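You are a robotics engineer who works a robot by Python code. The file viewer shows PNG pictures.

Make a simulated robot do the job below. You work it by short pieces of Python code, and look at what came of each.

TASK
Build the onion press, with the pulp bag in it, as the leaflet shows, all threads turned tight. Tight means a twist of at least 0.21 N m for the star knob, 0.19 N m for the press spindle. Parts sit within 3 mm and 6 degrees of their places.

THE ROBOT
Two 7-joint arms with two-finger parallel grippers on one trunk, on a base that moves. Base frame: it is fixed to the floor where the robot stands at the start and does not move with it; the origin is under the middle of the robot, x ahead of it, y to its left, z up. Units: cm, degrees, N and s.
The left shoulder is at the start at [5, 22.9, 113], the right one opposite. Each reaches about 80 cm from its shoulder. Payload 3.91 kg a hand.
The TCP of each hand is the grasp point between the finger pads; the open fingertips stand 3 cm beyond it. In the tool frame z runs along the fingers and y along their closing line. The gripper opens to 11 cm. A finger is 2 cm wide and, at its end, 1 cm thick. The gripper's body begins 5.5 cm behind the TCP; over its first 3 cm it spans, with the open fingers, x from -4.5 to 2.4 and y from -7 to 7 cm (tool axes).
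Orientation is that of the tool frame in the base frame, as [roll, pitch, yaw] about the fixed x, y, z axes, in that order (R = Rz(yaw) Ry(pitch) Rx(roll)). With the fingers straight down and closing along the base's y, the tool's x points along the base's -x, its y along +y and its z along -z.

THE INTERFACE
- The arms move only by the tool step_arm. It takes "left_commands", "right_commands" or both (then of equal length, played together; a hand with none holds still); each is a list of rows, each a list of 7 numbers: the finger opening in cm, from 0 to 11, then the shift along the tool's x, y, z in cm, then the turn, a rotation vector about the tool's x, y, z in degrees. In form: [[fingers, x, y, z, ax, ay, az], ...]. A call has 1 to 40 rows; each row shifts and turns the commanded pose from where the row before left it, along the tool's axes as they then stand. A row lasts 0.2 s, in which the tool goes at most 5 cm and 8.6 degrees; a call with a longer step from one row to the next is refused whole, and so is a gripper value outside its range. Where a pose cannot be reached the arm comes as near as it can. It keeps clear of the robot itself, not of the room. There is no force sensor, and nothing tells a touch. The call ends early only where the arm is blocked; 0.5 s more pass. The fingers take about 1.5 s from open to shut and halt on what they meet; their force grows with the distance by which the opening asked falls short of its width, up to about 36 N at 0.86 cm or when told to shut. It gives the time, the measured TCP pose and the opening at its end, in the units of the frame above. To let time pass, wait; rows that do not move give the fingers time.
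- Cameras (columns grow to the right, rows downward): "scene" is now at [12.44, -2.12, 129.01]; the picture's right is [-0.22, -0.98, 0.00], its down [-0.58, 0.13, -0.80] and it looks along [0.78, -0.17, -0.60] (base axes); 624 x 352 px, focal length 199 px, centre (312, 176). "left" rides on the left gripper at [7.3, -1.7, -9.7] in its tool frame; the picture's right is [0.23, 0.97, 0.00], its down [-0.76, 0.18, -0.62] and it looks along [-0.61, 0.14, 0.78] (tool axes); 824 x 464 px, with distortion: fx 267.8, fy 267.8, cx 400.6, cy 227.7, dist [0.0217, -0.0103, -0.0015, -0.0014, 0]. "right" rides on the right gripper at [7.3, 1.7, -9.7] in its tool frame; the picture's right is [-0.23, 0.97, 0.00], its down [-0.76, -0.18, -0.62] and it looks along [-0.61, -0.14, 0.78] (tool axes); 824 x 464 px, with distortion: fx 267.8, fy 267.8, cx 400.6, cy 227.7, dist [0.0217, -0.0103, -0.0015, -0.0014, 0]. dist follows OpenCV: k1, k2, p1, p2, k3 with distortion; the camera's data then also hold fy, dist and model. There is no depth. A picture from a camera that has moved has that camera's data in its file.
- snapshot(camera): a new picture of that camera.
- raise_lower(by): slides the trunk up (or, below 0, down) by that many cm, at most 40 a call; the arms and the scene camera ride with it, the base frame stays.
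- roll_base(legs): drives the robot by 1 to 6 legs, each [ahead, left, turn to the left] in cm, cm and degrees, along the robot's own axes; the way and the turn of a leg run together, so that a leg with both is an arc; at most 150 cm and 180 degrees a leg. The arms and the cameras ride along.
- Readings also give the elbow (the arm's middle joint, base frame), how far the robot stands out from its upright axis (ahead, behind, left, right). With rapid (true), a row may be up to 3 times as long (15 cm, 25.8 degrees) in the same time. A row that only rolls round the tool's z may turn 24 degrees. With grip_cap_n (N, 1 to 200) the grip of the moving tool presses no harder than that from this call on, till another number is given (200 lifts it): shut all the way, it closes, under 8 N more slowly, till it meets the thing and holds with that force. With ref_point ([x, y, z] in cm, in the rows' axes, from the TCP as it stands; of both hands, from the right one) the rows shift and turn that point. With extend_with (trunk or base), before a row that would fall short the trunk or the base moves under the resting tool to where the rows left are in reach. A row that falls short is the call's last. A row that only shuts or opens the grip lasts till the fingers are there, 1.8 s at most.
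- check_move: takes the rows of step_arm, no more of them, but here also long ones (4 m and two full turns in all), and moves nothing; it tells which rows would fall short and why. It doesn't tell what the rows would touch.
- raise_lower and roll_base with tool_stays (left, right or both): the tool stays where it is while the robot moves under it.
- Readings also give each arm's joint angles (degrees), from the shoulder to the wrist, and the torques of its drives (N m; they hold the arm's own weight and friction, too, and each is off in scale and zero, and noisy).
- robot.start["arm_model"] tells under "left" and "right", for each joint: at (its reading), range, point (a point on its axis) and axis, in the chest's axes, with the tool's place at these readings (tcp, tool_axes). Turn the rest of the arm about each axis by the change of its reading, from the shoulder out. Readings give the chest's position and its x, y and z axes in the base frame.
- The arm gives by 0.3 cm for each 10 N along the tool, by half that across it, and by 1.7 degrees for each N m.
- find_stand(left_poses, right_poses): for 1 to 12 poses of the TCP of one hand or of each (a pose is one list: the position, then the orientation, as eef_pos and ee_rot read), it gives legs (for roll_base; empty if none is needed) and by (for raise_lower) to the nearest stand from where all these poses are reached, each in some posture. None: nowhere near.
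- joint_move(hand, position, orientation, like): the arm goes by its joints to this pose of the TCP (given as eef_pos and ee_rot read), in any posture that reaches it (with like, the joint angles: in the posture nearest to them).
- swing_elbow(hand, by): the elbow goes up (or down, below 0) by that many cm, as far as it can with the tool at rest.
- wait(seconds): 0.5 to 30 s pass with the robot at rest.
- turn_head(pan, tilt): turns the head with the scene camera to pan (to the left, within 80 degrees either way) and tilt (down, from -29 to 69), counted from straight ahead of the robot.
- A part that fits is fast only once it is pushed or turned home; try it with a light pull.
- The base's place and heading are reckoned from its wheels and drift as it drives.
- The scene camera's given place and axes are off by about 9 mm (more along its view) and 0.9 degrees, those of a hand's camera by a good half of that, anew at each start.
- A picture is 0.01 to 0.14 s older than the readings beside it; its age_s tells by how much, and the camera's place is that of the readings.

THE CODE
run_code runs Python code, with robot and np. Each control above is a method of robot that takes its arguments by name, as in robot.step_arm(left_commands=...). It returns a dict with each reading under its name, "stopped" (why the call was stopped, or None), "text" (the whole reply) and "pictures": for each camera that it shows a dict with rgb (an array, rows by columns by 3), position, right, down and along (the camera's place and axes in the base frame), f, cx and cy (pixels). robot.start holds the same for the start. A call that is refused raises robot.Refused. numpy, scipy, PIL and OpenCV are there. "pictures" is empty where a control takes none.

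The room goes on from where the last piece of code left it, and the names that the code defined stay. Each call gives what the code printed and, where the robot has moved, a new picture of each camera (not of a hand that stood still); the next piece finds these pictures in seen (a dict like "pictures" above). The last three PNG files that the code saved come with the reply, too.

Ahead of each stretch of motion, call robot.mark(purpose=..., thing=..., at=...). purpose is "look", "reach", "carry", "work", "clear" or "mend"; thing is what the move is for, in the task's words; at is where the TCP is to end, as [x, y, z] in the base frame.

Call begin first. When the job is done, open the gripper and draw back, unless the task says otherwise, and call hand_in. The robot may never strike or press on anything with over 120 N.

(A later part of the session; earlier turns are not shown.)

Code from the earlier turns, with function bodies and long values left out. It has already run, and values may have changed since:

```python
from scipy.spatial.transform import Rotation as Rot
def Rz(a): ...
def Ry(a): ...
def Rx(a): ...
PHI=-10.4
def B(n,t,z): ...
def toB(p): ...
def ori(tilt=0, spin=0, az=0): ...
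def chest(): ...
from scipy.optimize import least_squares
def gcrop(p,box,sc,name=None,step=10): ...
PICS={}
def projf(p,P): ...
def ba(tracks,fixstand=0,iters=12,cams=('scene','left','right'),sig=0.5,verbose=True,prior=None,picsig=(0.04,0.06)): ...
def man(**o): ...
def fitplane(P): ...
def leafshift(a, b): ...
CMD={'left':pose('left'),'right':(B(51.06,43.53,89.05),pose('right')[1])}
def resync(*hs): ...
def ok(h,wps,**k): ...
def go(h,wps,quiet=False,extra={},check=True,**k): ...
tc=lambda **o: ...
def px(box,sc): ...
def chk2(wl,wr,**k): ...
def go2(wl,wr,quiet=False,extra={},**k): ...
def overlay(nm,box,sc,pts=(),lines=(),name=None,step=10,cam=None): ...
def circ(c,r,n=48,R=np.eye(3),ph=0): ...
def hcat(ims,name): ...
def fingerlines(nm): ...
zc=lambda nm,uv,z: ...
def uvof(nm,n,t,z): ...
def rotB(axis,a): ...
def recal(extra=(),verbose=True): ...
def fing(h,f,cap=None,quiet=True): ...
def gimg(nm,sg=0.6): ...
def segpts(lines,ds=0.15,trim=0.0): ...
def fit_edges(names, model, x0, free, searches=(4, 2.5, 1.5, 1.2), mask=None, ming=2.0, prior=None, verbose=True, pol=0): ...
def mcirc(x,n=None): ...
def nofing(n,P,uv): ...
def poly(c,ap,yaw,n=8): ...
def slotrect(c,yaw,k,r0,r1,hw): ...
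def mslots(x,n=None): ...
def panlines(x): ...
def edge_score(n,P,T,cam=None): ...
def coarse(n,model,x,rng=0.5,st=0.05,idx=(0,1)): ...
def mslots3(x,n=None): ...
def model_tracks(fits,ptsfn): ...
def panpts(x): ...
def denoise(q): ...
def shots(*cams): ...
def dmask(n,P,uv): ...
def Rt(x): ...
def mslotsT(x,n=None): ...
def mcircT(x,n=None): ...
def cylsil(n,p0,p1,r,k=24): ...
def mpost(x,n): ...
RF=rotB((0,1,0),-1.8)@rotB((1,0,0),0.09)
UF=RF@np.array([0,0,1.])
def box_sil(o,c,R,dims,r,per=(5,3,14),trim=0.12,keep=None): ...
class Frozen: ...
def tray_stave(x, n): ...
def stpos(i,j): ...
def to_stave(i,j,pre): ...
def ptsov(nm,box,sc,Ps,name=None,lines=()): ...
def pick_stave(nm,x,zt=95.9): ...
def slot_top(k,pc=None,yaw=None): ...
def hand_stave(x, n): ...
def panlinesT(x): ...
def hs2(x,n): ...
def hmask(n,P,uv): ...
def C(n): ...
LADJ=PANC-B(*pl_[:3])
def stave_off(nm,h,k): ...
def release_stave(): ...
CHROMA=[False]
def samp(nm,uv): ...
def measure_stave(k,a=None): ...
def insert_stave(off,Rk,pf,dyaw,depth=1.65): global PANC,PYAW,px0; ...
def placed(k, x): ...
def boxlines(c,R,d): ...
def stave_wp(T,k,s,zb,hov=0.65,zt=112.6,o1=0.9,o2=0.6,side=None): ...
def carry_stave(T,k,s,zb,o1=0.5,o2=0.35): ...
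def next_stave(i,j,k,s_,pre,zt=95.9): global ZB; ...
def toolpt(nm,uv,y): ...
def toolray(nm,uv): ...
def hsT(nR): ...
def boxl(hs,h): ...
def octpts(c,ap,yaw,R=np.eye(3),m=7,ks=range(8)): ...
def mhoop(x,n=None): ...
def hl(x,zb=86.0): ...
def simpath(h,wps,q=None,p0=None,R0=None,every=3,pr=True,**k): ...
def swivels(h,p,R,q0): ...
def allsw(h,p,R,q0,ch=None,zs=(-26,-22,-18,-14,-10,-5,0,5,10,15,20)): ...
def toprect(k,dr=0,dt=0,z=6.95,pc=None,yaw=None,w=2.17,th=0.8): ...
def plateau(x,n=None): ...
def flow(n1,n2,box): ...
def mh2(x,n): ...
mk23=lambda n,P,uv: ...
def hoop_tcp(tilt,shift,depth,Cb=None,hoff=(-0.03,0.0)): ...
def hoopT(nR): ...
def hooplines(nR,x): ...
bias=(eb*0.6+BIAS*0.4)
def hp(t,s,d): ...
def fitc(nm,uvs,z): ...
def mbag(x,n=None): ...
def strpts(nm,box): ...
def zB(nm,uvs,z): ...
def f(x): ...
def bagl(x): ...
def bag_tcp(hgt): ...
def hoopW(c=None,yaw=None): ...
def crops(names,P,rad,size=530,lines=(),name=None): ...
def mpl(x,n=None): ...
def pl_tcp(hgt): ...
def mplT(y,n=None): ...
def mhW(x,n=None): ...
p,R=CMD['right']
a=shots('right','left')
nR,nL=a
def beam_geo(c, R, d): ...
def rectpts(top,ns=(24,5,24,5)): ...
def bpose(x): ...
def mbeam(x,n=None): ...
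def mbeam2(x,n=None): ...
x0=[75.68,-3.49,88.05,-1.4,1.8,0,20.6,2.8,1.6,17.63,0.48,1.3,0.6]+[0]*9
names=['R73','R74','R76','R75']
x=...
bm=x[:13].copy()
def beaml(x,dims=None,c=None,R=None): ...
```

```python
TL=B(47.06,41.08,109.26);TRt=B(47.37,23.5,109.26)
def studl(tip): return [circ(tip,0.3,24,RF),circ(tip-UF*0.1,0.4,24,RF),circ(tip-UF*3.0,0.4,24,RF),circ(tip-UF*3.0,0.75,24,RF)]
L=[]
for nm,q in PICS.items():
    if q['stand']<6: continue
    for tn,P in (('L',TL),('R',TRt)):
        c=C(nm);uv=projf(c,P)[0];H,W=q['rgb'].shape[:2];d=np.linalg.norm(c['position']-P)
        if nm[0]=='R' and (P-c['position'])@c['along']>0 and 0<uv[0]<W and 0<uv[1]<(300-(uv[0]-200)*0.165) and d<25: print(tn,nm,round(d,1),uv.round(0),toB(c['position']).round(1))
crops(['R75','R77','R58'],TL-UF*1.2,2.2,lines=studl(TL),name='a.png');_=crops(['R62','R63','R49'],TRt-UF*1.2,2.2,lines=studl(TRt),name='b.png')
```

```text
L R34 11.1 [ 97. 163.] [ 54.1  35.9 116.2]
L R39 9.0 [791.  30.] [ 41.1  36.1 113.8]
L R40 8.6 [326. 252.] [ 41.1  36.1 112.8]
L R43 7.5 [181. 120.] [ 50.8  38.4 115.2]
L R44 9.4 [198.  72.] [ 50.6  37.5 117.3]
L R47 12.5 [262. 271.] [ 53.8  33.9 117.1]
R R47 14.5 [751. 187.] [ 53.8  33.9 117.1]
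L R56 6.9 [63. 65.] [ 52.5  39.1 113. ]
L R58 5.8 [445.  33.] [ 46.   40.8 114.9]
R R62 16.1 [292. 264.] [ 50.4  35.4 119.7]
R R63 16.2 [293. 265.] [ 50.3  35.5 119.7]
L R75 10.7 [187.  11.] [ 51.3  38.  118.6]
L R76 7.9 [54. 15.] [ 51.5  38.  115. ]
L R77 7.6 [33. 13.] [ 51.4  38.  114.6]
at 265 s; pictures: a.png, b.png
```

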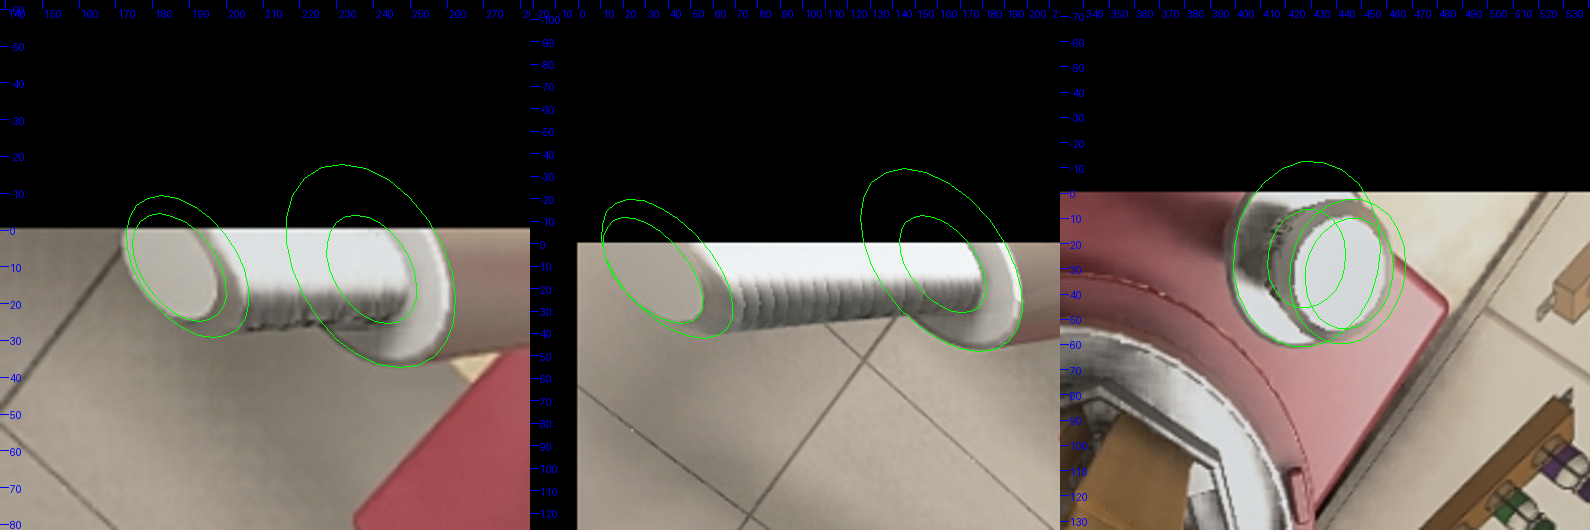

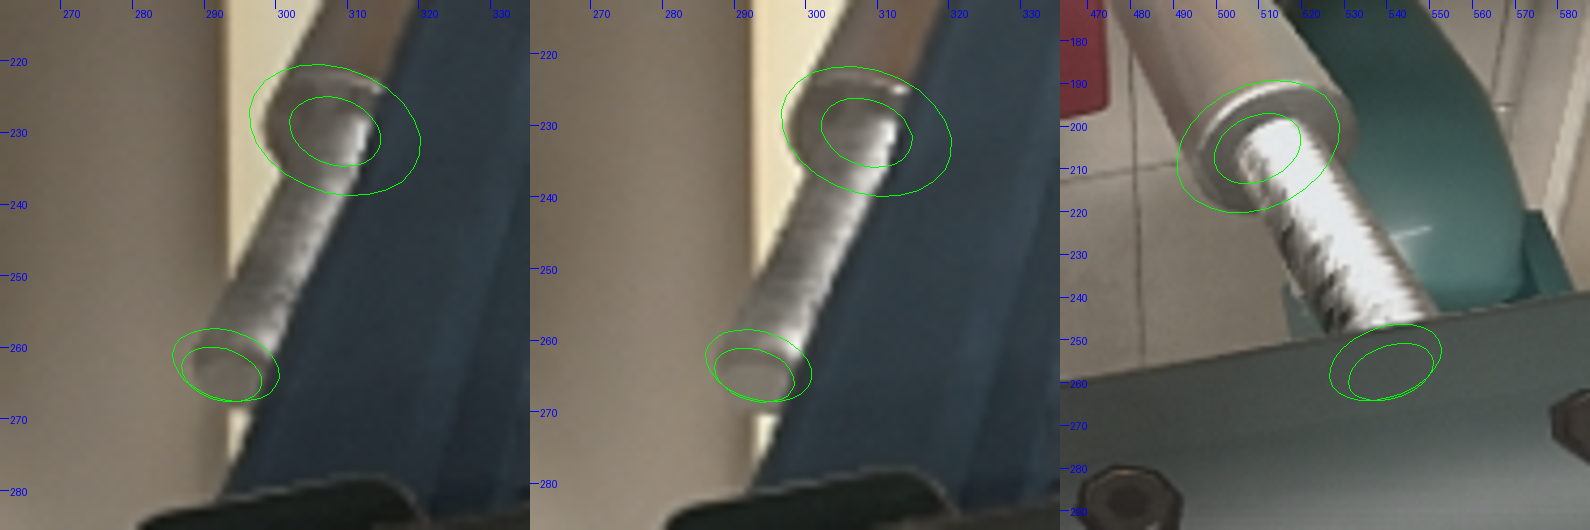

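```python
def tips(x):
    c=B(*x[:3]);d=RF@Rz(PHI+x[3])@np.array([0,1,0.]);return c+d*8.82,c-d*8.82
def mframe(x,n):
    Ps=[];Ts=[]
    for tp in tips(x):
        for P,T in (cylsil(n,tp-UF*12,tp-UF*3.3,0.75,14),cylsil(n,tp-UF*2.7,tp-UF*0.3,0.39,6),segpts([circ(tp,0.3,12,RF)]),segpts([circ(tp-UF*3.0,0.73,16,RF)])): Ps.append(P);Ts.append(T)
    return np.vstack(Ps),np.vstack(Ts)
def railmask(n,P,uv): return (uv[:,1]<325-(uv[:,0]-100)*0.172-3)|(uv[:,0]>700)|(uv[:,0]<95)
fx0=[47.27,32.3,109.26,1.0]
res={}
for nm in ['R47','R46','R49','R50','R44','R43','R34','R38','R39','R62','R63','R58','R60']:
    c=C(nm);P,T=mframe(fx0,nm);uv=projf(c,P);vis=railmask(nm,P,uv)&(uv[:,0]>0)&(uv[:,0]<824)&(uv[:,1]>0)&((P-c['position'])@c['along']>1)
    h_=len(P)//2
    if vis[:h_].sum()>20 and vis[h_:].sum()>20:
        print(nm,vis[:h_].sum(),vis[h_:].sum(),end=' ');res[nm]=fit_edges([nm],mframe,fx0,[0,1,3],searches=(4,2.5,1.5,1.2),mask=railmask)
x=res['R47'];ptsov('R47',(200,40,824,330),2.5,mframe(x,'R47')[0],'a.png')
```

```text
R47 68 68 [ 47.29  32.21 109.26   1.52] {'R47': (108, 0.2)}
R46 55 68 [ 47.31  32.16 109.26   1.48] {'R46': (99, 0.15)}
R49 68 55 [ 47.28  32.12 109.26  -0.03] {'R49': (79, 0.28)}
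R50 65 47 [ 47.26  32.17 109.26   1.16] {'R50': (96, 0.25)}
R44 68 25 [ 47.28  32.25 109.26   1.51] {'R44': (87, 0.21)}
at 265 s; pictures: a.png
```

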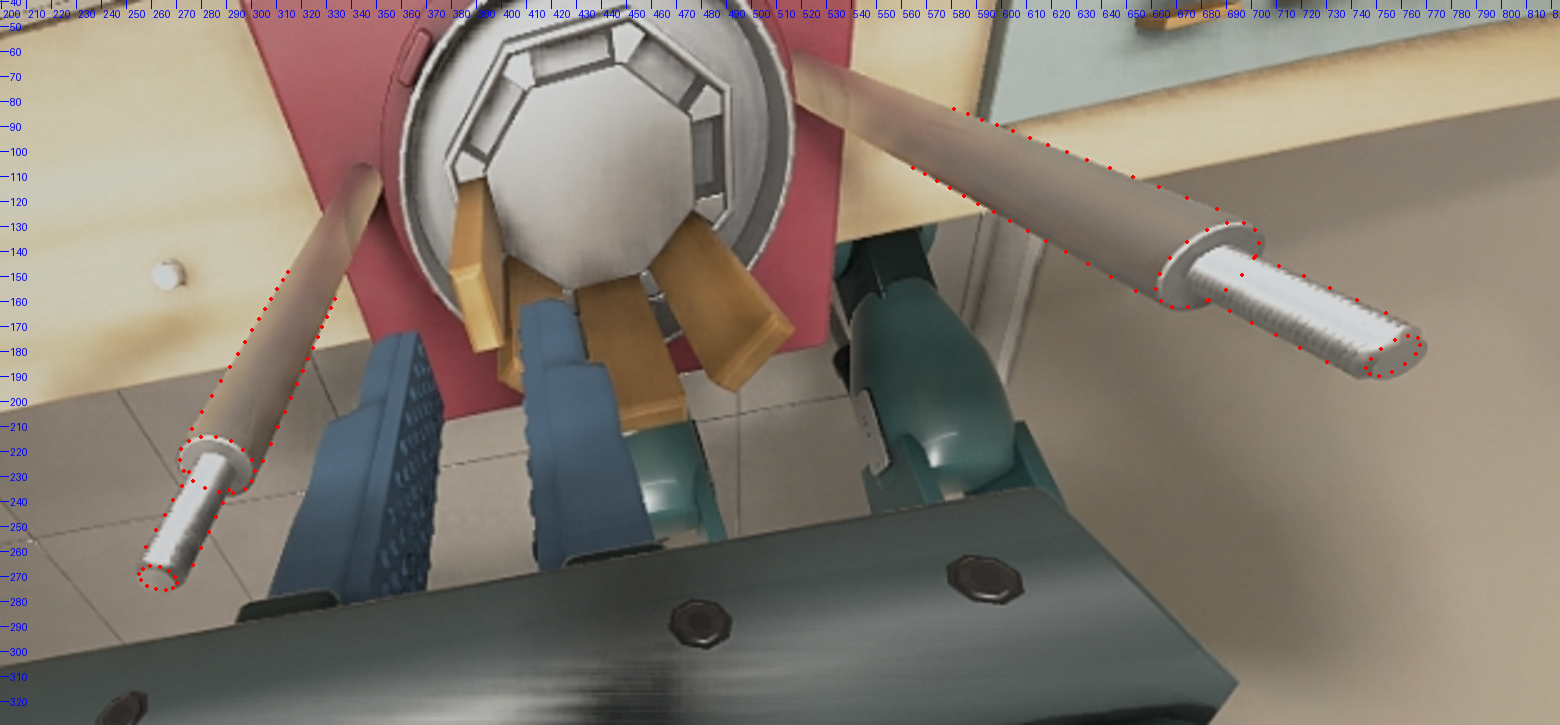

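```python
def frameR(x): return Rz(PHI)@Rx(x[4])@Ry(x[5])@Rz(x[3])
def mframe2(x,n):
    c=B(*x[:3]);R=frameR(x);U=R[:,2];Ps=[];Ts=[]
    for sg in (1,-1):
        tp=c+sg*R[:,1]*x[6]/2
        for P,T in (cylsil(n,tp-U*16,tp-U*3.3,0.75,16),cylsil(n,tp-U*2.7,tp-U*0.3,x[8],6),segpts([circ(tp,x[9],12,R)]),segpts([circ(tp-U*x[7],0.73,16,R)])): Ps.append(P);Ts.append(T)
    return np.vstack(Ps),np.vstack(Ts)
NM=['R47','R46','R49','R50','R44','R43','R34','R38','R39','R40','R52','R58','R60','R62','R33','R35']
def mpanj(x,n):
    c=B(*x[10:13]);R=Rz(PHI)@Rx(x[4])@Ry(x[5])@Rz(-PHI)
    P1,T1=octpts(c,4.33,x[13],R,m=4);P2,T2=segpts([circ(c+R[:,2]*x[14],x[15],40,R)]);return np.vstack([P1,P2]),np.vstack([T1,T2])
print(toB(UF))
x=np.array([47.28,32.2,109.26,1.3,-0.09,-1.8,17.64,3.0,0.39,0.3,47.75,32.2,94.82,2.0,0.3,6.0])
ims=[ptsov(n,(200,0,620,260),1.25,np.vstack([mframe2(x,n)[0],mpanj(x,n)[0]])) for n in ['R47','R39','R50']];hcat(ims,'a.png')
```

```text
[-0.03 -0.    1.  ]
at 265 s; pictures: a.png
```

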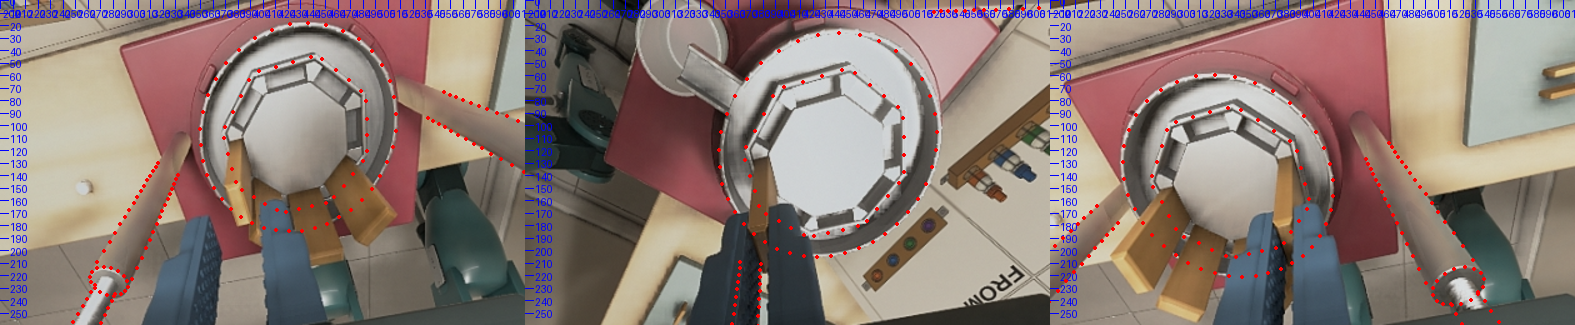

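```python
def jointfit(names,model,x0,free,searches=(3,2,1.5,1.0),mask=None,sig=(0.05,0.1),prior=None,ming=2.0):
    x=np.array(x0,float);cams={n:C(n) for n in names};D=np.zeros((len(names),6))
    def cam(i,d):
        c=dict(cams[names[i]]);R=Rot.from_rotvec(np.radians(d[3:])).as_matrix();c['position']=c['position']+d[:3]
        for k in('right','down','along'):c[k]=R@c[k]
        return c
    nf=len(free)
    for sr in searches:
        data=[]
        for i,n in enumerate(names):
            c=cam(i,D[i]);P,T=model(x,n);uv=projf(c,P);tv=projf(c,P+1e-3*T/np.linalg.norm(T,axis=1)[:,None])-uv;tv/=np.linalg.norm(tv,axis=1)[:,None]+1e-12;nv=np.stack([-tv[:,1],tv[:,0]],1)
            H,W=PICS[n]['rgb'].shape[:2];ins=(uv[:,0]>3)&(uv[:,0]<W-4)&(uv[:,1]>3)&(uv[:,1]<H-4)&((P-c['position'])@c['along']>0.45*np.linalg.norm(P-c['position'],axis=1))
            uv=np.where(ins[:,None],uv,50.)
            ss=np.arange(-sr-0.5,sr+0.51,0.125);I=samp(n,uv[:,None]+ss[None,:,None]*nv[:,None]);G=np.linalg.norm(I[:,8:]-I[:,:-8],axis=2)/1.7
            s2=ss[4:-4];j=(G*np.exp(-0.5*(s2/(1.5*sr))**2)).argmax(1)
            good=ins&(G[np.arange(len(j)),j]>ming)&(j>0)&(j<len(s2)-1)
            if mask: good&=mask(n,P,uv)
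            data.append((good,uv+s2[j][:,None]*nv,nv))
        cache={}
        def f(y,parts=False):
            xx=x.copy();xx[free]=y[:nf];DD=y[nf:].reshape(-1,6);out=[];key=y[:nf].tobytes()
            if key not in cache: cache[key]=[model(xx,n)[0] for n in names]
            for i,(good,tg,nv) in enumerate(data): out.append(((projf(cam(i,DD[i]),cache[key][i][good])-tg[good])*nv[good]).sum(1) if good.any() else np.zeros(0))
            if parts: return out
            e=np.concatenate(out);fs=max(0.35,sr/5);e=np.sign(e)*fs*np.sqrt(np.log1p((e/fs)**2))/0.8
            pr=[(DD/np.repeat(sig,3)).ravel()]
            if prior is not None: pr.append((xx-np.array(x0))[free]/np.array(prior))
            return np.concatenate([e]+pr)
        so=least_squares(f,np.r_[x[free],D.ravel()],max_nfev=8);x[free]=so.x[:nf];D=so.x[nf:].reshape(-1,6)
    print(np.round(x,3).tolist(),{n:(len(e),round(float(np.median(np.abs(e))),2) if len(e) else None) for n,e in zip(names,f(so.x,True))})
    try: print('sd',np.round(np.sqrt(np.diag(np.linalg.inv(so.jac.T@so.jac))[:nf]),3).tolist())
    except Exception: pass
    return x,D
def mall(x,n):
    a=mframe2(x,n);b=mpanj(x,n);return np.vstack([a[0],b[0]]),np.vstack([a[1],b[1]])
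def fmask(n,P,uv): return railmask(n,P,uv)&~((uv[:,1]>160)&(uv[:,0]>325)&(uv[:,0]<445))
np.set_printoptions(precision=3,suppress=True)
xf,D=jointfit(NM,mall,x,[0,1,2,3,4,5,6,7,8,9,10,11,12,13,14,15],mask=fmask)
```

```text
[47.278, 32.199, 109.315, 1.349, 0.033, -1.88, 17.658, 3.059, 0.371, 0.308, 47.694, 32.248, 94.391, 1.413, 0.523, 6.027] {'R47': (176, 0.25), 'R46': (155, 0.23), 'R49': (113, 0.24), 'R50': (146, 0.25), 'R44': (147, 0.22), 'R43': (137, 0.23), 'R34': (75, 0.28), 'R38': (48, 0.27), 'R39': (53, 0.23), 'R40': (51, 0.31), 'R52': (93, 0.29), 'R58': (92, 0.34), 'R60': (72, 0.23), 'R62': (65, 0.31), 'R33': (38, 0.32), 'R35': (57, 0.33)}
sd [0.015, 0.016, 0.018, 0.04, 0.045, 0.045, 0.021, 0.01, 0.004, 0.004, 0.016, 0.016, 0.03, 0.253, 0.025, 0.007]
at 265 s; pictures: none, as the robot has not moved
```

```python
np.set_printoptions(precision=2,suppress=True)
FX=np.array([47.24,32.23,109.3,1.3])
def tooluv(P,nm='R77'):
    p_,R_=PICS[nm]['tcp'];return projf(C(nm),p_+np.array(P)@R_.T)
for o in (1.0,1.5,2.0,2.5): print(o,tooluv([[8.82-o+0.48,0,1.5],[8.82-o,0,1.5],[8.82-o,0,3.5],[-8.82-o,0,1.5],[-o,0,0.7]]).round(0).tolist())
bm[8]=1.4
cB,RBm=bpose(bm)
Rg=np.c_[RBm[:,0],-RBm[:,1],-RBm[:,2]];OFFB=1.7
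Tg=cB+RBm[:,0]*OFFB+RBm[:,2]*1.45;print(toB(Tg))
p,R=CMD['right']
wp=[(p+UF*3.2,R,3.3),(B(49.5,31,112.8),ori(0,252),3.8),(B(56,18,112.8),ori(0,257),4.3),(B(70,0,102),Rg,4.8),(Tg+B(-0.3,0,5.5),Rg,4.8),(Tg+B(0,0,3),Rg,4.6)]
o=simpath('right',wp+[(Tg,Rg,4)],every=4)
print(ok('right',wp+[(Tg,Rg,4)],blend=1))
```

```text
1.0 [[320.0, -29.0], [326.0, -8.0], [337.0, -5.0], [426.0, 312.0], [395.0, 224.0]]
1.5 [[327.0, -7.0], [333.0, 12.0], [342.0, 12.0], [427.0, 316.0], [398.0, 232.0]]
2.0 [[333.0, 13.0], [339.0, 31.0], [347.0, 28.0], [428.0, 320.0], [400.0, 239.0]]
2.5 [[339.0, 31.0], [344.0, 48.0], [351.0, 43.0], [429.0, 323.0], [402.0, 246.0]]
[75.82 -1.88 89.44]
0 [ 47.2  32.3 106.4] q [109.   0. -94.  92. -73.  86.  21.] e 0.0 el [ 45.1   2.3 127. ]
4 [ 52.9  24.2 112.8] q [111.  12. -90.  88. -69.  95.   2.] e 0.0 el [ 44.4  -4.4 128.3]
8 [ 60.6  12.1 109.3] q [106.  27. -94.  84. -76.  96. -22.] e 0.0 el [ 43.3 -12.  125. ]
12 [ 69.1   1.2 102.7] q [ 99.  30. -98.  65. -83.  92. -53.] e 0.0 el [ 43.4 -13.6 121.3]
16 [75.8 -1.9 91.2] q [ 85.  13. -99.  24. -85.  82. -77.] e 0.0 el [ 46.3  -5.  114.3]
17 [75.8 -1.9 89.4] q [ 83.  12. -99.  21. -85.  81. -78.] e 0.0 el [ 46.3  -4.2 113.3]
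True
at 265 s; pictures: scene
```

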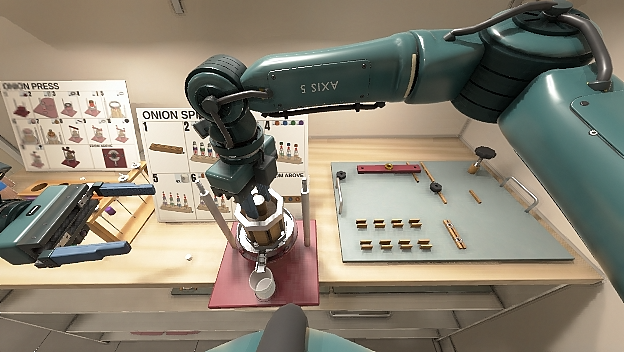

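```python
OFFB=1.9;Tg=cB+RBm[:,0]*OFFB+RBm[:,2]*1.45
wp=wp[:4]+[(Tg+B(-0.3,0,5.5),Rg,4.8),(Tg+B(0,0,3),Rg,4.6)]
robot.mark(purpose="reach",thing="beam",at=list(Tg))
go('right',wp,blend=1)
a=shots('right','left');nR,nL=a
bmask=lambda n,P,uv:railmask(n,P,uv)&~((uv[:,1]>150)&((uv[:,0]<362)|(uv[:,0]>425)))
y=fit_edges([nR],mbeam,coarse(nR,mbeam,bm,0.3),[0,1,3],searches=(2,1.5,1.0),mask=bmask)
overlay(nR,(270,0,520,280),4,lines=beaml(y),name='a.png');gcrop(PICS[nL],(340,0,480,160),6,'b.png')
```

```text
t 269.1 stopped None
right pos [74.47, -15.45, 92.49] B [76.04 -1.75 92.49] rot [-180.0, 2.5, 77.5] gap 4.6 q [86.2, 14.1, -97.8, 25.7, -86.0, 83.7, -75.6] tau [16.93, 0.06, 2.13, 0.03, -0.11, 0.06, 0.03] elbowB [ 46.37  -5.41 114.91]
  err B [ 0.21 -0.07  0.06] [ 0.02 -0.08  0.45]
shots ['R78', 'L78']
[75.81 -3.5  88.06 -1.6   2.42  0.   20.81  2.96  1.4  17.64  0.48  1.3   0.78] {'R78': (79, 0.25)}
at 269 s; pictures: scene, right, a.png, b.png
```

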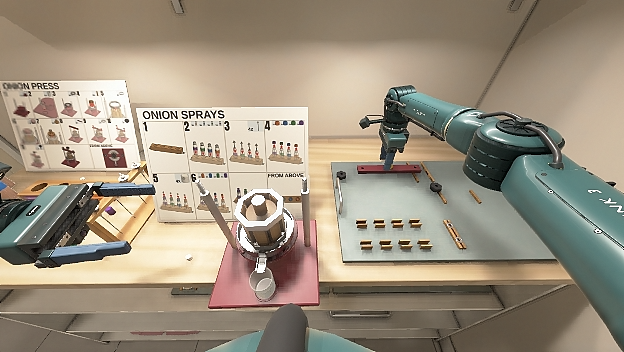

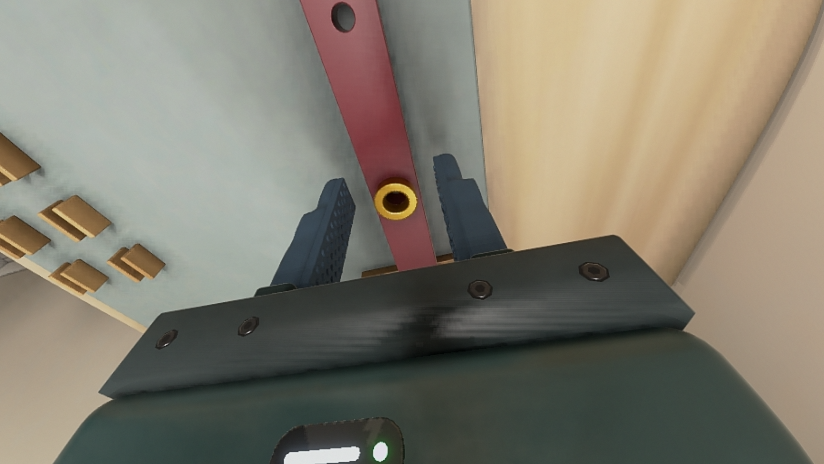

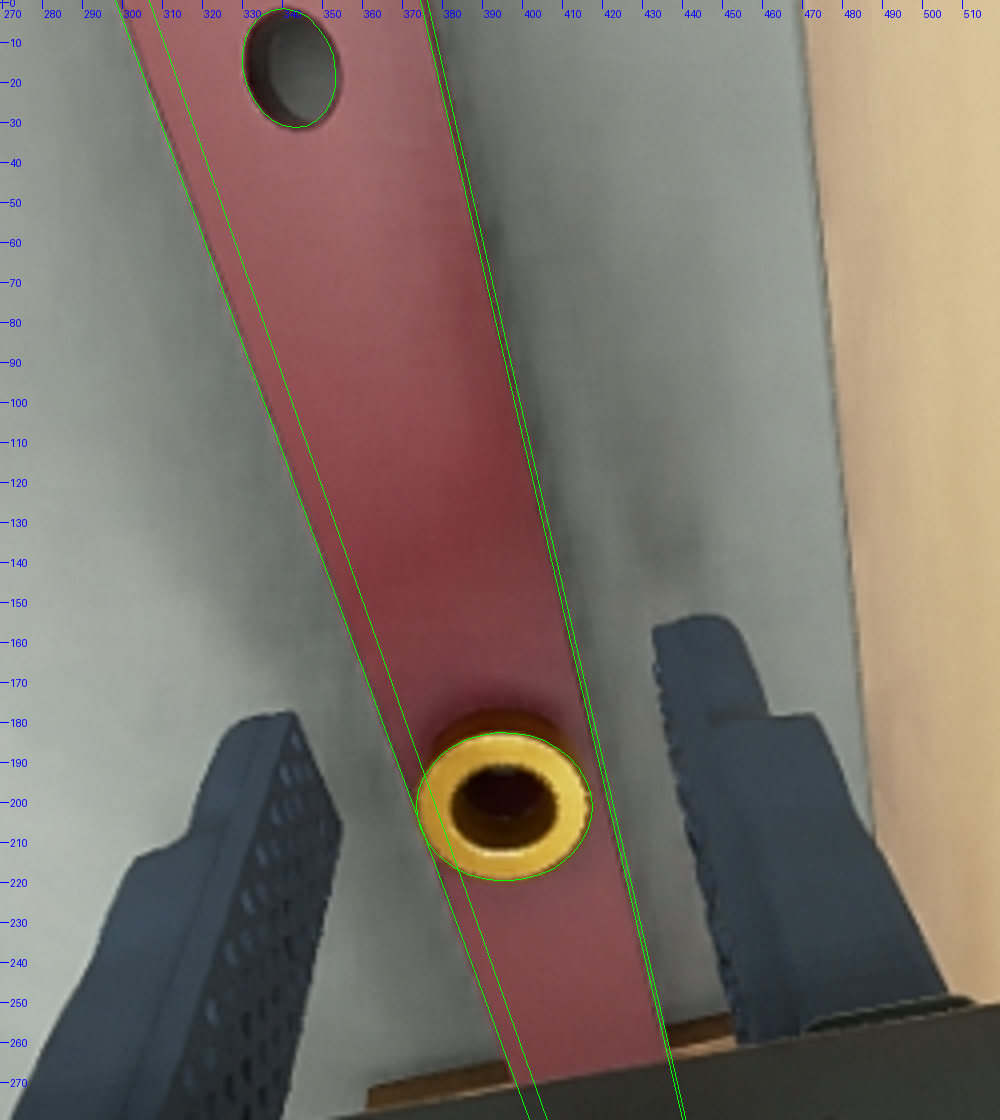

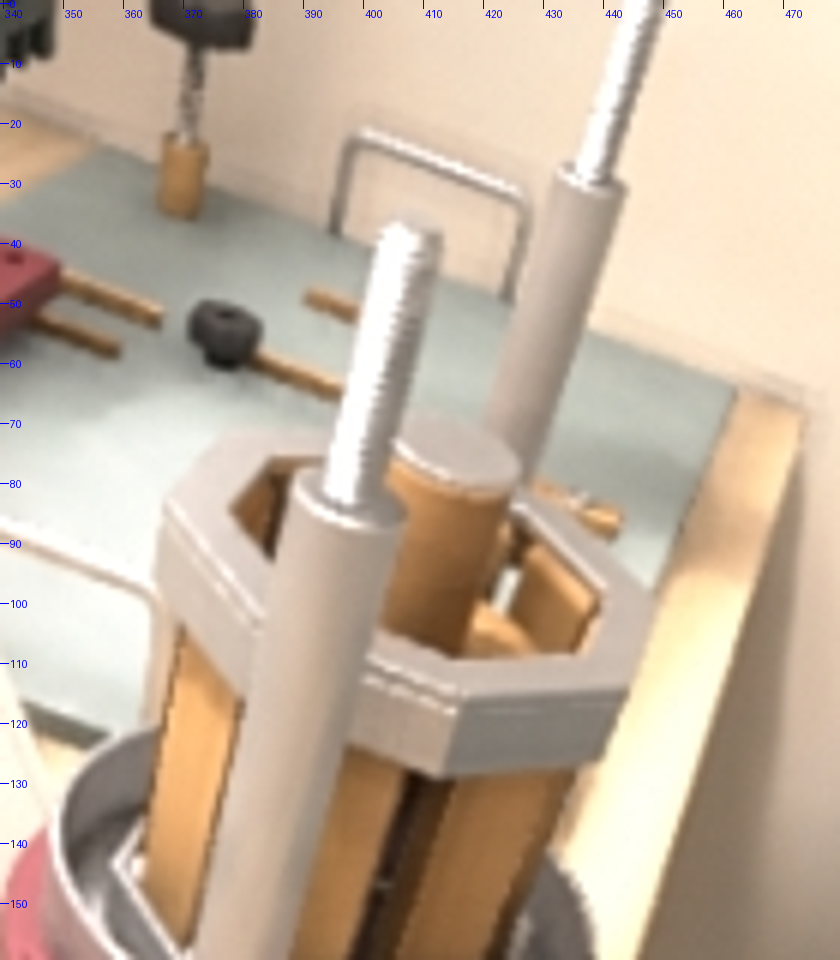

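```python
cB,RBm=bpose(y);Rg=np.c_[RBm[:,0],-RBm[:,1],-RBm[:,2]]@Rz(-0.3)
T=cB+RBm[:,0]*OFFB+RBm[:,2]*1.45-B(0.17,-0.06,0.03)
go('right',[(T,Rg,4.0)],v=1.5)
r=fing('right',0,cap=200)
a=shots('right');nR=a[0]
def beamT(nR):
    def mod(x,n=None):
        p_,R_=PICS[nR]['tcp'];R=R_@Rx(180)@Rz(x[3])@Ry(x[4])@Rx(x[5]);c=p_+R_@np.array(x[:3])
        top,hs_,nut,_=beam_geo(c,R,x[6:13]);P1,T1=rectpts(top,(40,3,40,3));P2,T2=segpts(hs_+[nut,circ(c+R[:,2]*x[12],0.8,24,R)]);return np.vstack([P1,P2]),np.vstack([T1,T2])
    return mod
def beamTpose(nR,x):
    p_,R_=PICS[nR]['tcp'];return p_+R_@np.array(x[:3]),R_@Rx(180)@Rz(x[3])@Ry(x[4])@Rx(x[5])
bmask=lambda n,P,uv:railmask(n,P,uv)&~((uv[:,1]>150)&((uv[:,0]<378)|(uv[:,0]>415)))
bt=np.r_[-OFFB,0,1.45,0,0,0,bm[6:13]]
bt=fit_edges([nR],beamT(nR),coarse(nR,beamT(nR),bt,0.3),[0,1,2,3,4],searches=(2,1.5,1.0),mask=bmask)
c_,R_b=beamTpose(nR,bt);overlay(nR,(270,0,520,280),4,lines=beaml(bt,c=c_,R=R_b),name='a.png')
```

```text
t 270.7 stopped None
right pos [74.24, -15.18, 89.42] B [75.76 -1.53 89.42] rot [-179.9, 2.3, 78.1] gap 4.06 q [83.3, 12.4, -97.9, 22.9, -86.3, 81.0, -77.1] tau [16.01, -0.48, 1.76, -0.24, -0.07, -0.07, -0.05] elbowB [ 46.48  -4.38 113.14]
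  err B [ 0.06 -0.05  0.02] [0.1  0.12 0.2 ]
gap 2.96 t 271.3 None
shots ['R79']
[-1.99  0.01  1.54 -0.64 -1.54  0.   20.81  2.96  1.4  17.64  0.48  1.3   0.78] {'R79': (91, 0.24)}
at 271 s; pictures: scene, right, a.png
```

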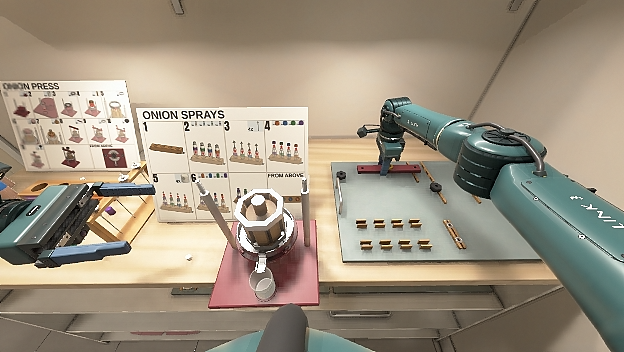

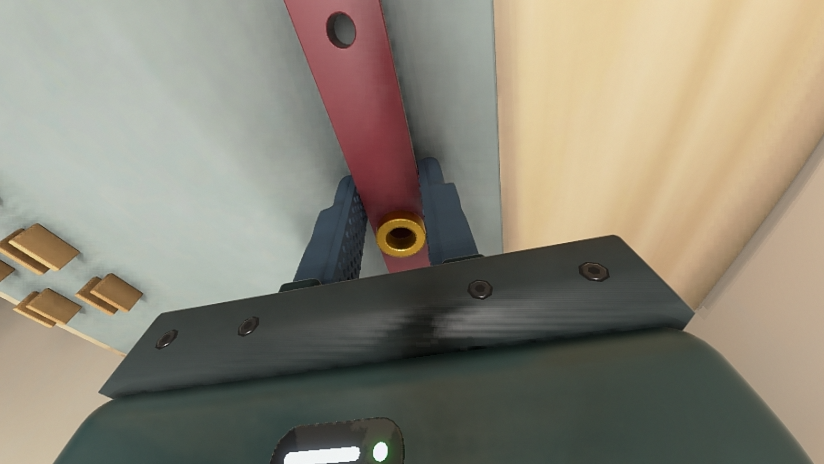

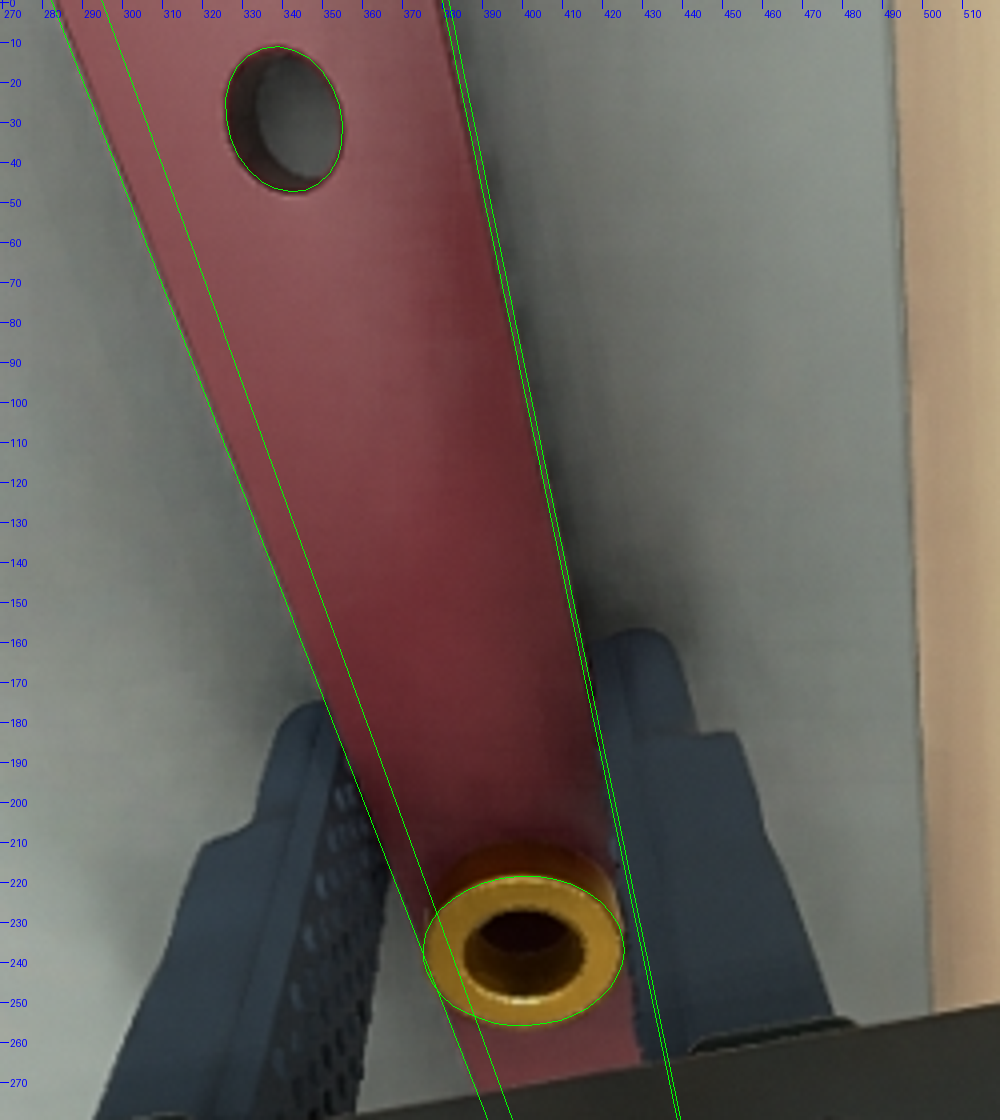

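```python
def beam_tcp(hgt,bt,fx=None,tilt=0):
    fx=FX if fx is None else fx
    Rb=RF@Rz(PHI+90+fx[3]);hl_=B(*fx[:3])+Rb[:,0]*8.82+UF*(hgt+1.4)
    Rb=Rb@Ry(tilt);c=hl_-Rb[:,0]*8.82
    Rrel=Rx(180)@Rz(bt[3])@Ry(bt[4])@Rx(bt[5]);R=Rb@Rrel.T
    return c-R@np.array(bt[:3]),R
bt0=bt.copy();bt0[4]=-0.5
pb,Rb=beam_tcp(0.9,bt0);pb=pb-bias;print(toB(pb))
wp=[(T+B(0,0,2.5),Rg,0),(T+B(-3,0,9),Rg,0),(B(58,8,112),Rb,0),(B(49.5,24,116.5),Rb,0),(pb+UF*3,Rb,0),(pb,Rb,0)]
robot.mark(purpose="carry",thing="beam",at=list(beam_tcp(-3.05,bt0)[0]))
go('right',wp,blend=1,v=3.5)
a=shots('right','left','scene');nR,nL,nS=a;PICS[nL]['adj']=LADJ
bt=fit_edges([nR],beamT(nR),bt,[0,1,2,3,4],searches=(3,2,1.5,1.0),mask=bmask)
c_,R_b=beamTpose(nR,bt);tl,tr=tips(FX)
overlay(nR,(270,0,520,280),4,lines=beaml(bt,c=c_,R=R_b)+hoopW()+studl(tl)[:1],name='a.png')
overlay(nL,(340,0,480,120),7,lines=beaml(bt,c=c_,R=R_b)+studl(tl)+studl(tr),name='b.png')
u,v=projf(C(nS),B(*FX[:3]))[0].astype(int);overlay(nS,(u-80,v-50,u+80,v+40),8,lines=beaml(bt,c=c_,R=R_b)+studl(tl)+studl(tr),name='c.png')
```

```text
[ 46.9   34.21 113.13]
t 275.7 stopped None
right pos [52.49, 25.27, 113.09] B [ 47.07  34.33 113.09] rot [178.5, 0.4, 81.5] gap 2.96 q [114.7, -4.1, -88.6, 82.8, -67.2, 92.8, -3.6] tau [12.47, 4.35, 6.24, -2.34, -0.13, 0.09, -0.03] elbowB [ 43.77   4.56 129.61]
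  err B [ 0.17  0.12 -0.04] [0.3  0.07 0.03]
shots ['R80', 'L80', 'S80']
[-2.   -0.01  1.52 -0.67 -0.77  0.   20.81  2.96  1.4  17.64  0.48  1.3   0.78] {'R80': (85, 0.29)}
at 276 s; pictures: scene, right, a.png, b.png, c.png
```

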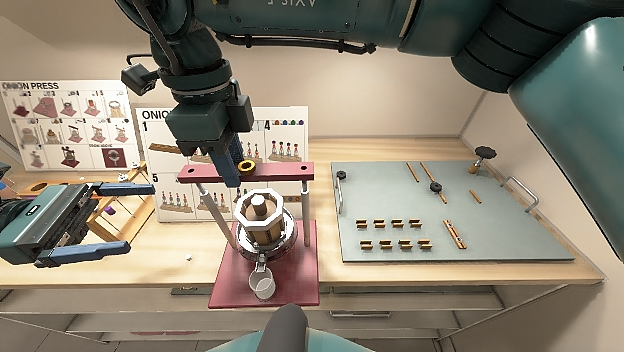

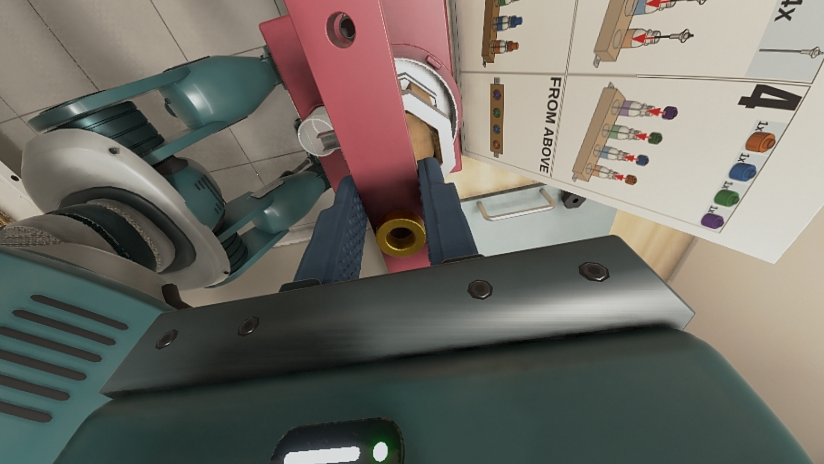

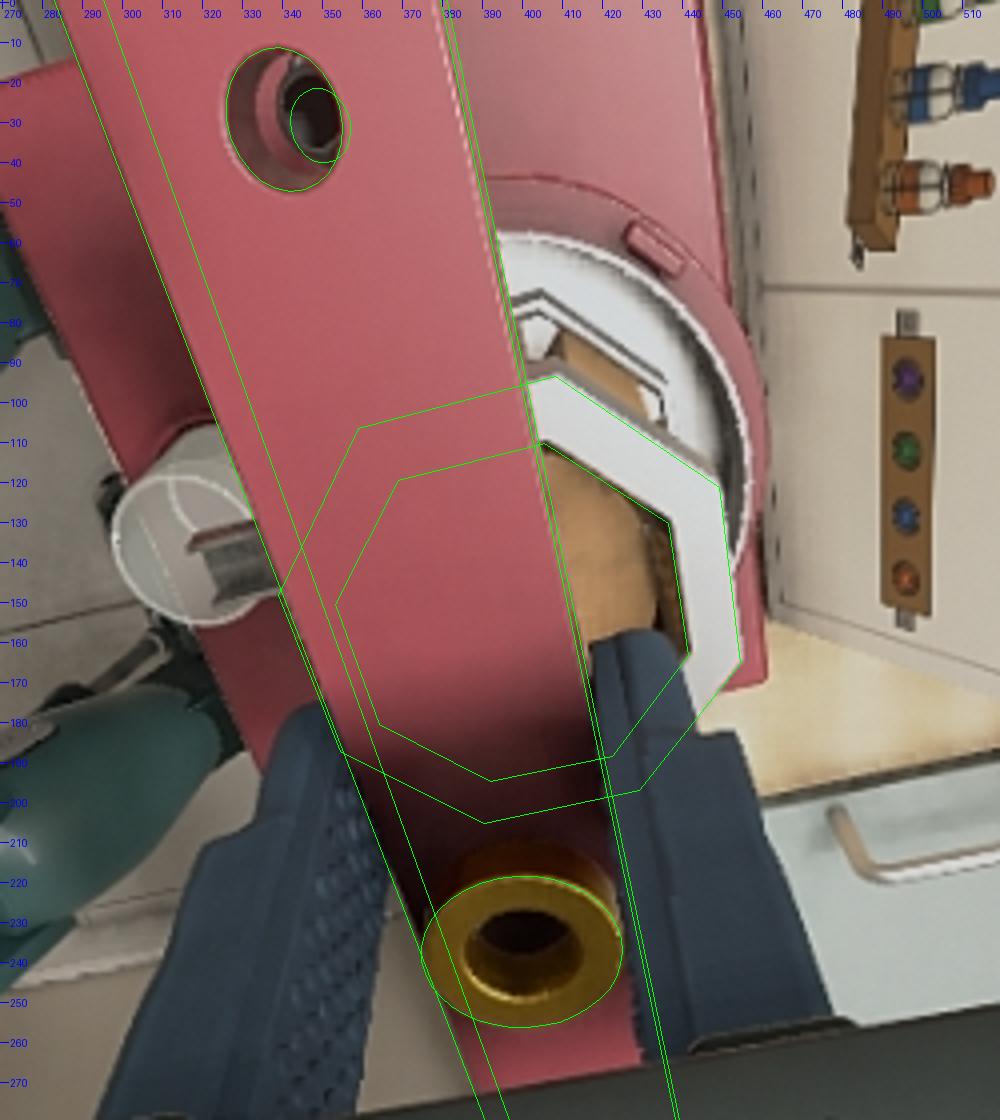

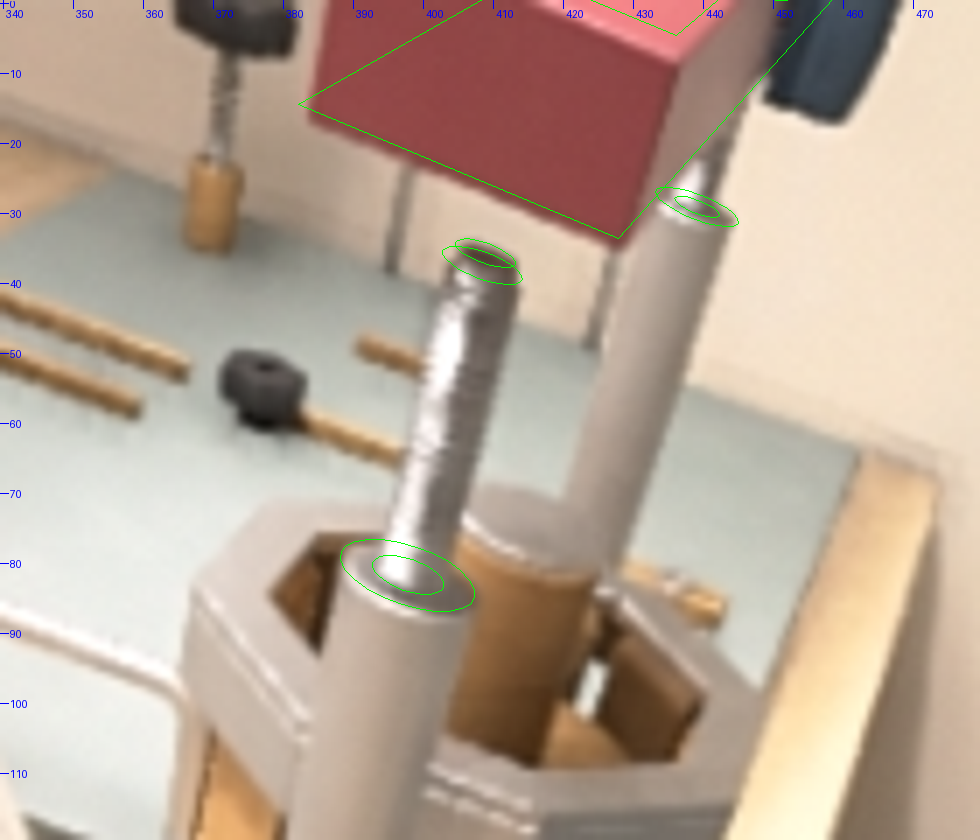

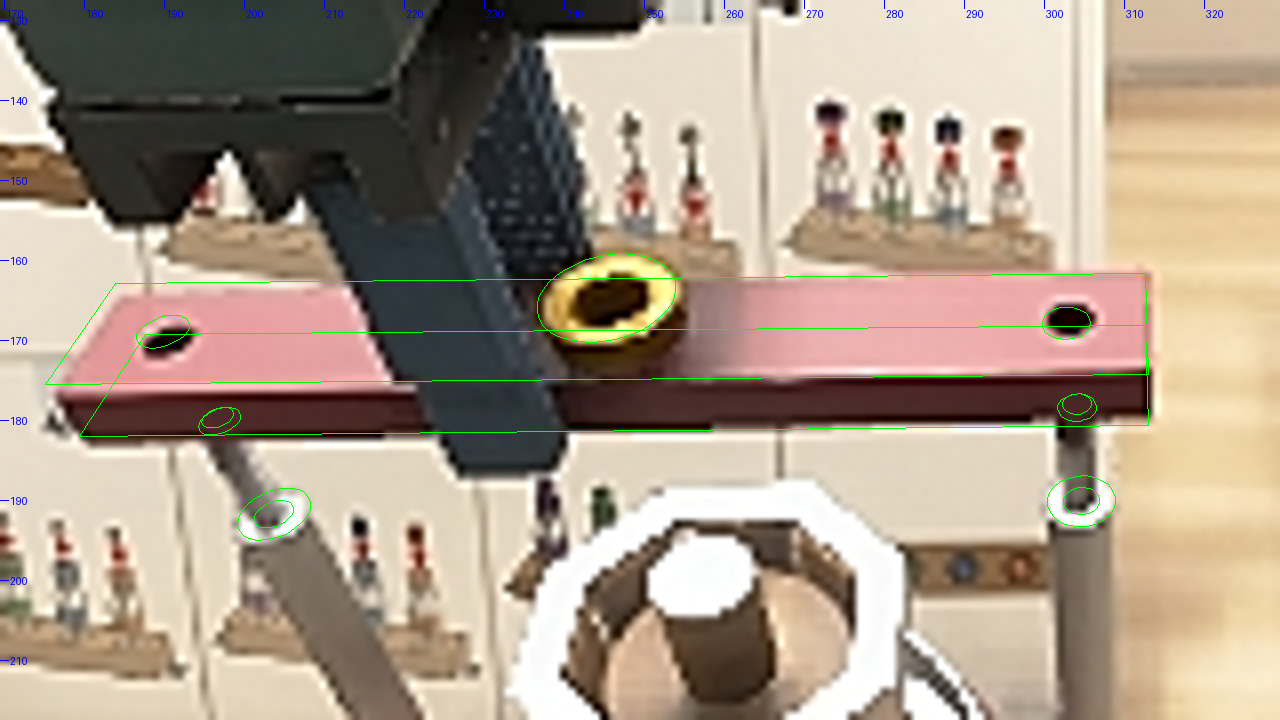

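```python
np.set_printoptions(precision=3,suppress=True)
b0=bt.copy();b0[2]=1.5;b0[4]=0.0;b0[7]=2.94
for n_ in ('R79','R80'):
    for ch_ in (False,True):
        CHROMA[0]=ch_
        try: b1=fit_edges([n_],beamT(n_),b0,[0,1,3,7,10,11,12],searches=(2,1.5,1.0),mask=bmask)
        finally: CHROMA[0]=False
b1=fit_edges([nR],beamT(nR),b0,[0,1,3,7,10,11,12],searches=(2,1.5,1.0),mask=bmask)
c_,R_b=beamTpose(nR,b1)
hlb=c_+R_b[:,0]*8.82-R_b[:,2]*1.4
hcat([overlay(nR,(315,0,370,55),14,lines=beaml(b1,c=c_,R=R_b)+[circ(hlb,0.48,24,R_b)]+studl(tl)[:1]+studl(tl)[3:]),gcrop(PICS[nR],(315,0,370,55),14)],'a.png')
overlay('R79',(270,0,440,280),4,lines=beaml(b1,c=beamTpose('R79',b1)[0],R=beamTpose('R79',b1)[1])[:2],name='b.png')
```

```text
[-2.006  0.024  1.5   -0.325  0.     0.    20.812  2.979  1.4   17.635  0.505  1.294  0.74 ] {'R79': (89, 0.15)}
[-2.007  0.027  1.5   -0.335  0.     0.    20.812  2.964  1.4   17.635  0.448  1.321  0.76 ] {'R79': (87, 0.16)}
[-1.999  0.009  1.5   -0.41   0.     0.    20.812  2.945  1.4   17.635  0.492  1.309  0.774] {'R80': (83, 0.2)}
[-2.004  0.009  1.5   -0.213  0.     0.    20.812  2.913  1.4   17.635  0.448  1.296  0.681] {'R80': (85, 0.22)}
[-1.999  0.009  1.5   -0.41   0.     0.    20.812  2.945  1.4   17.635  0.492  1.309  0.774] {'R80': (83, 0.2)}
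at 276 s; pictures: a.png, b.png
```

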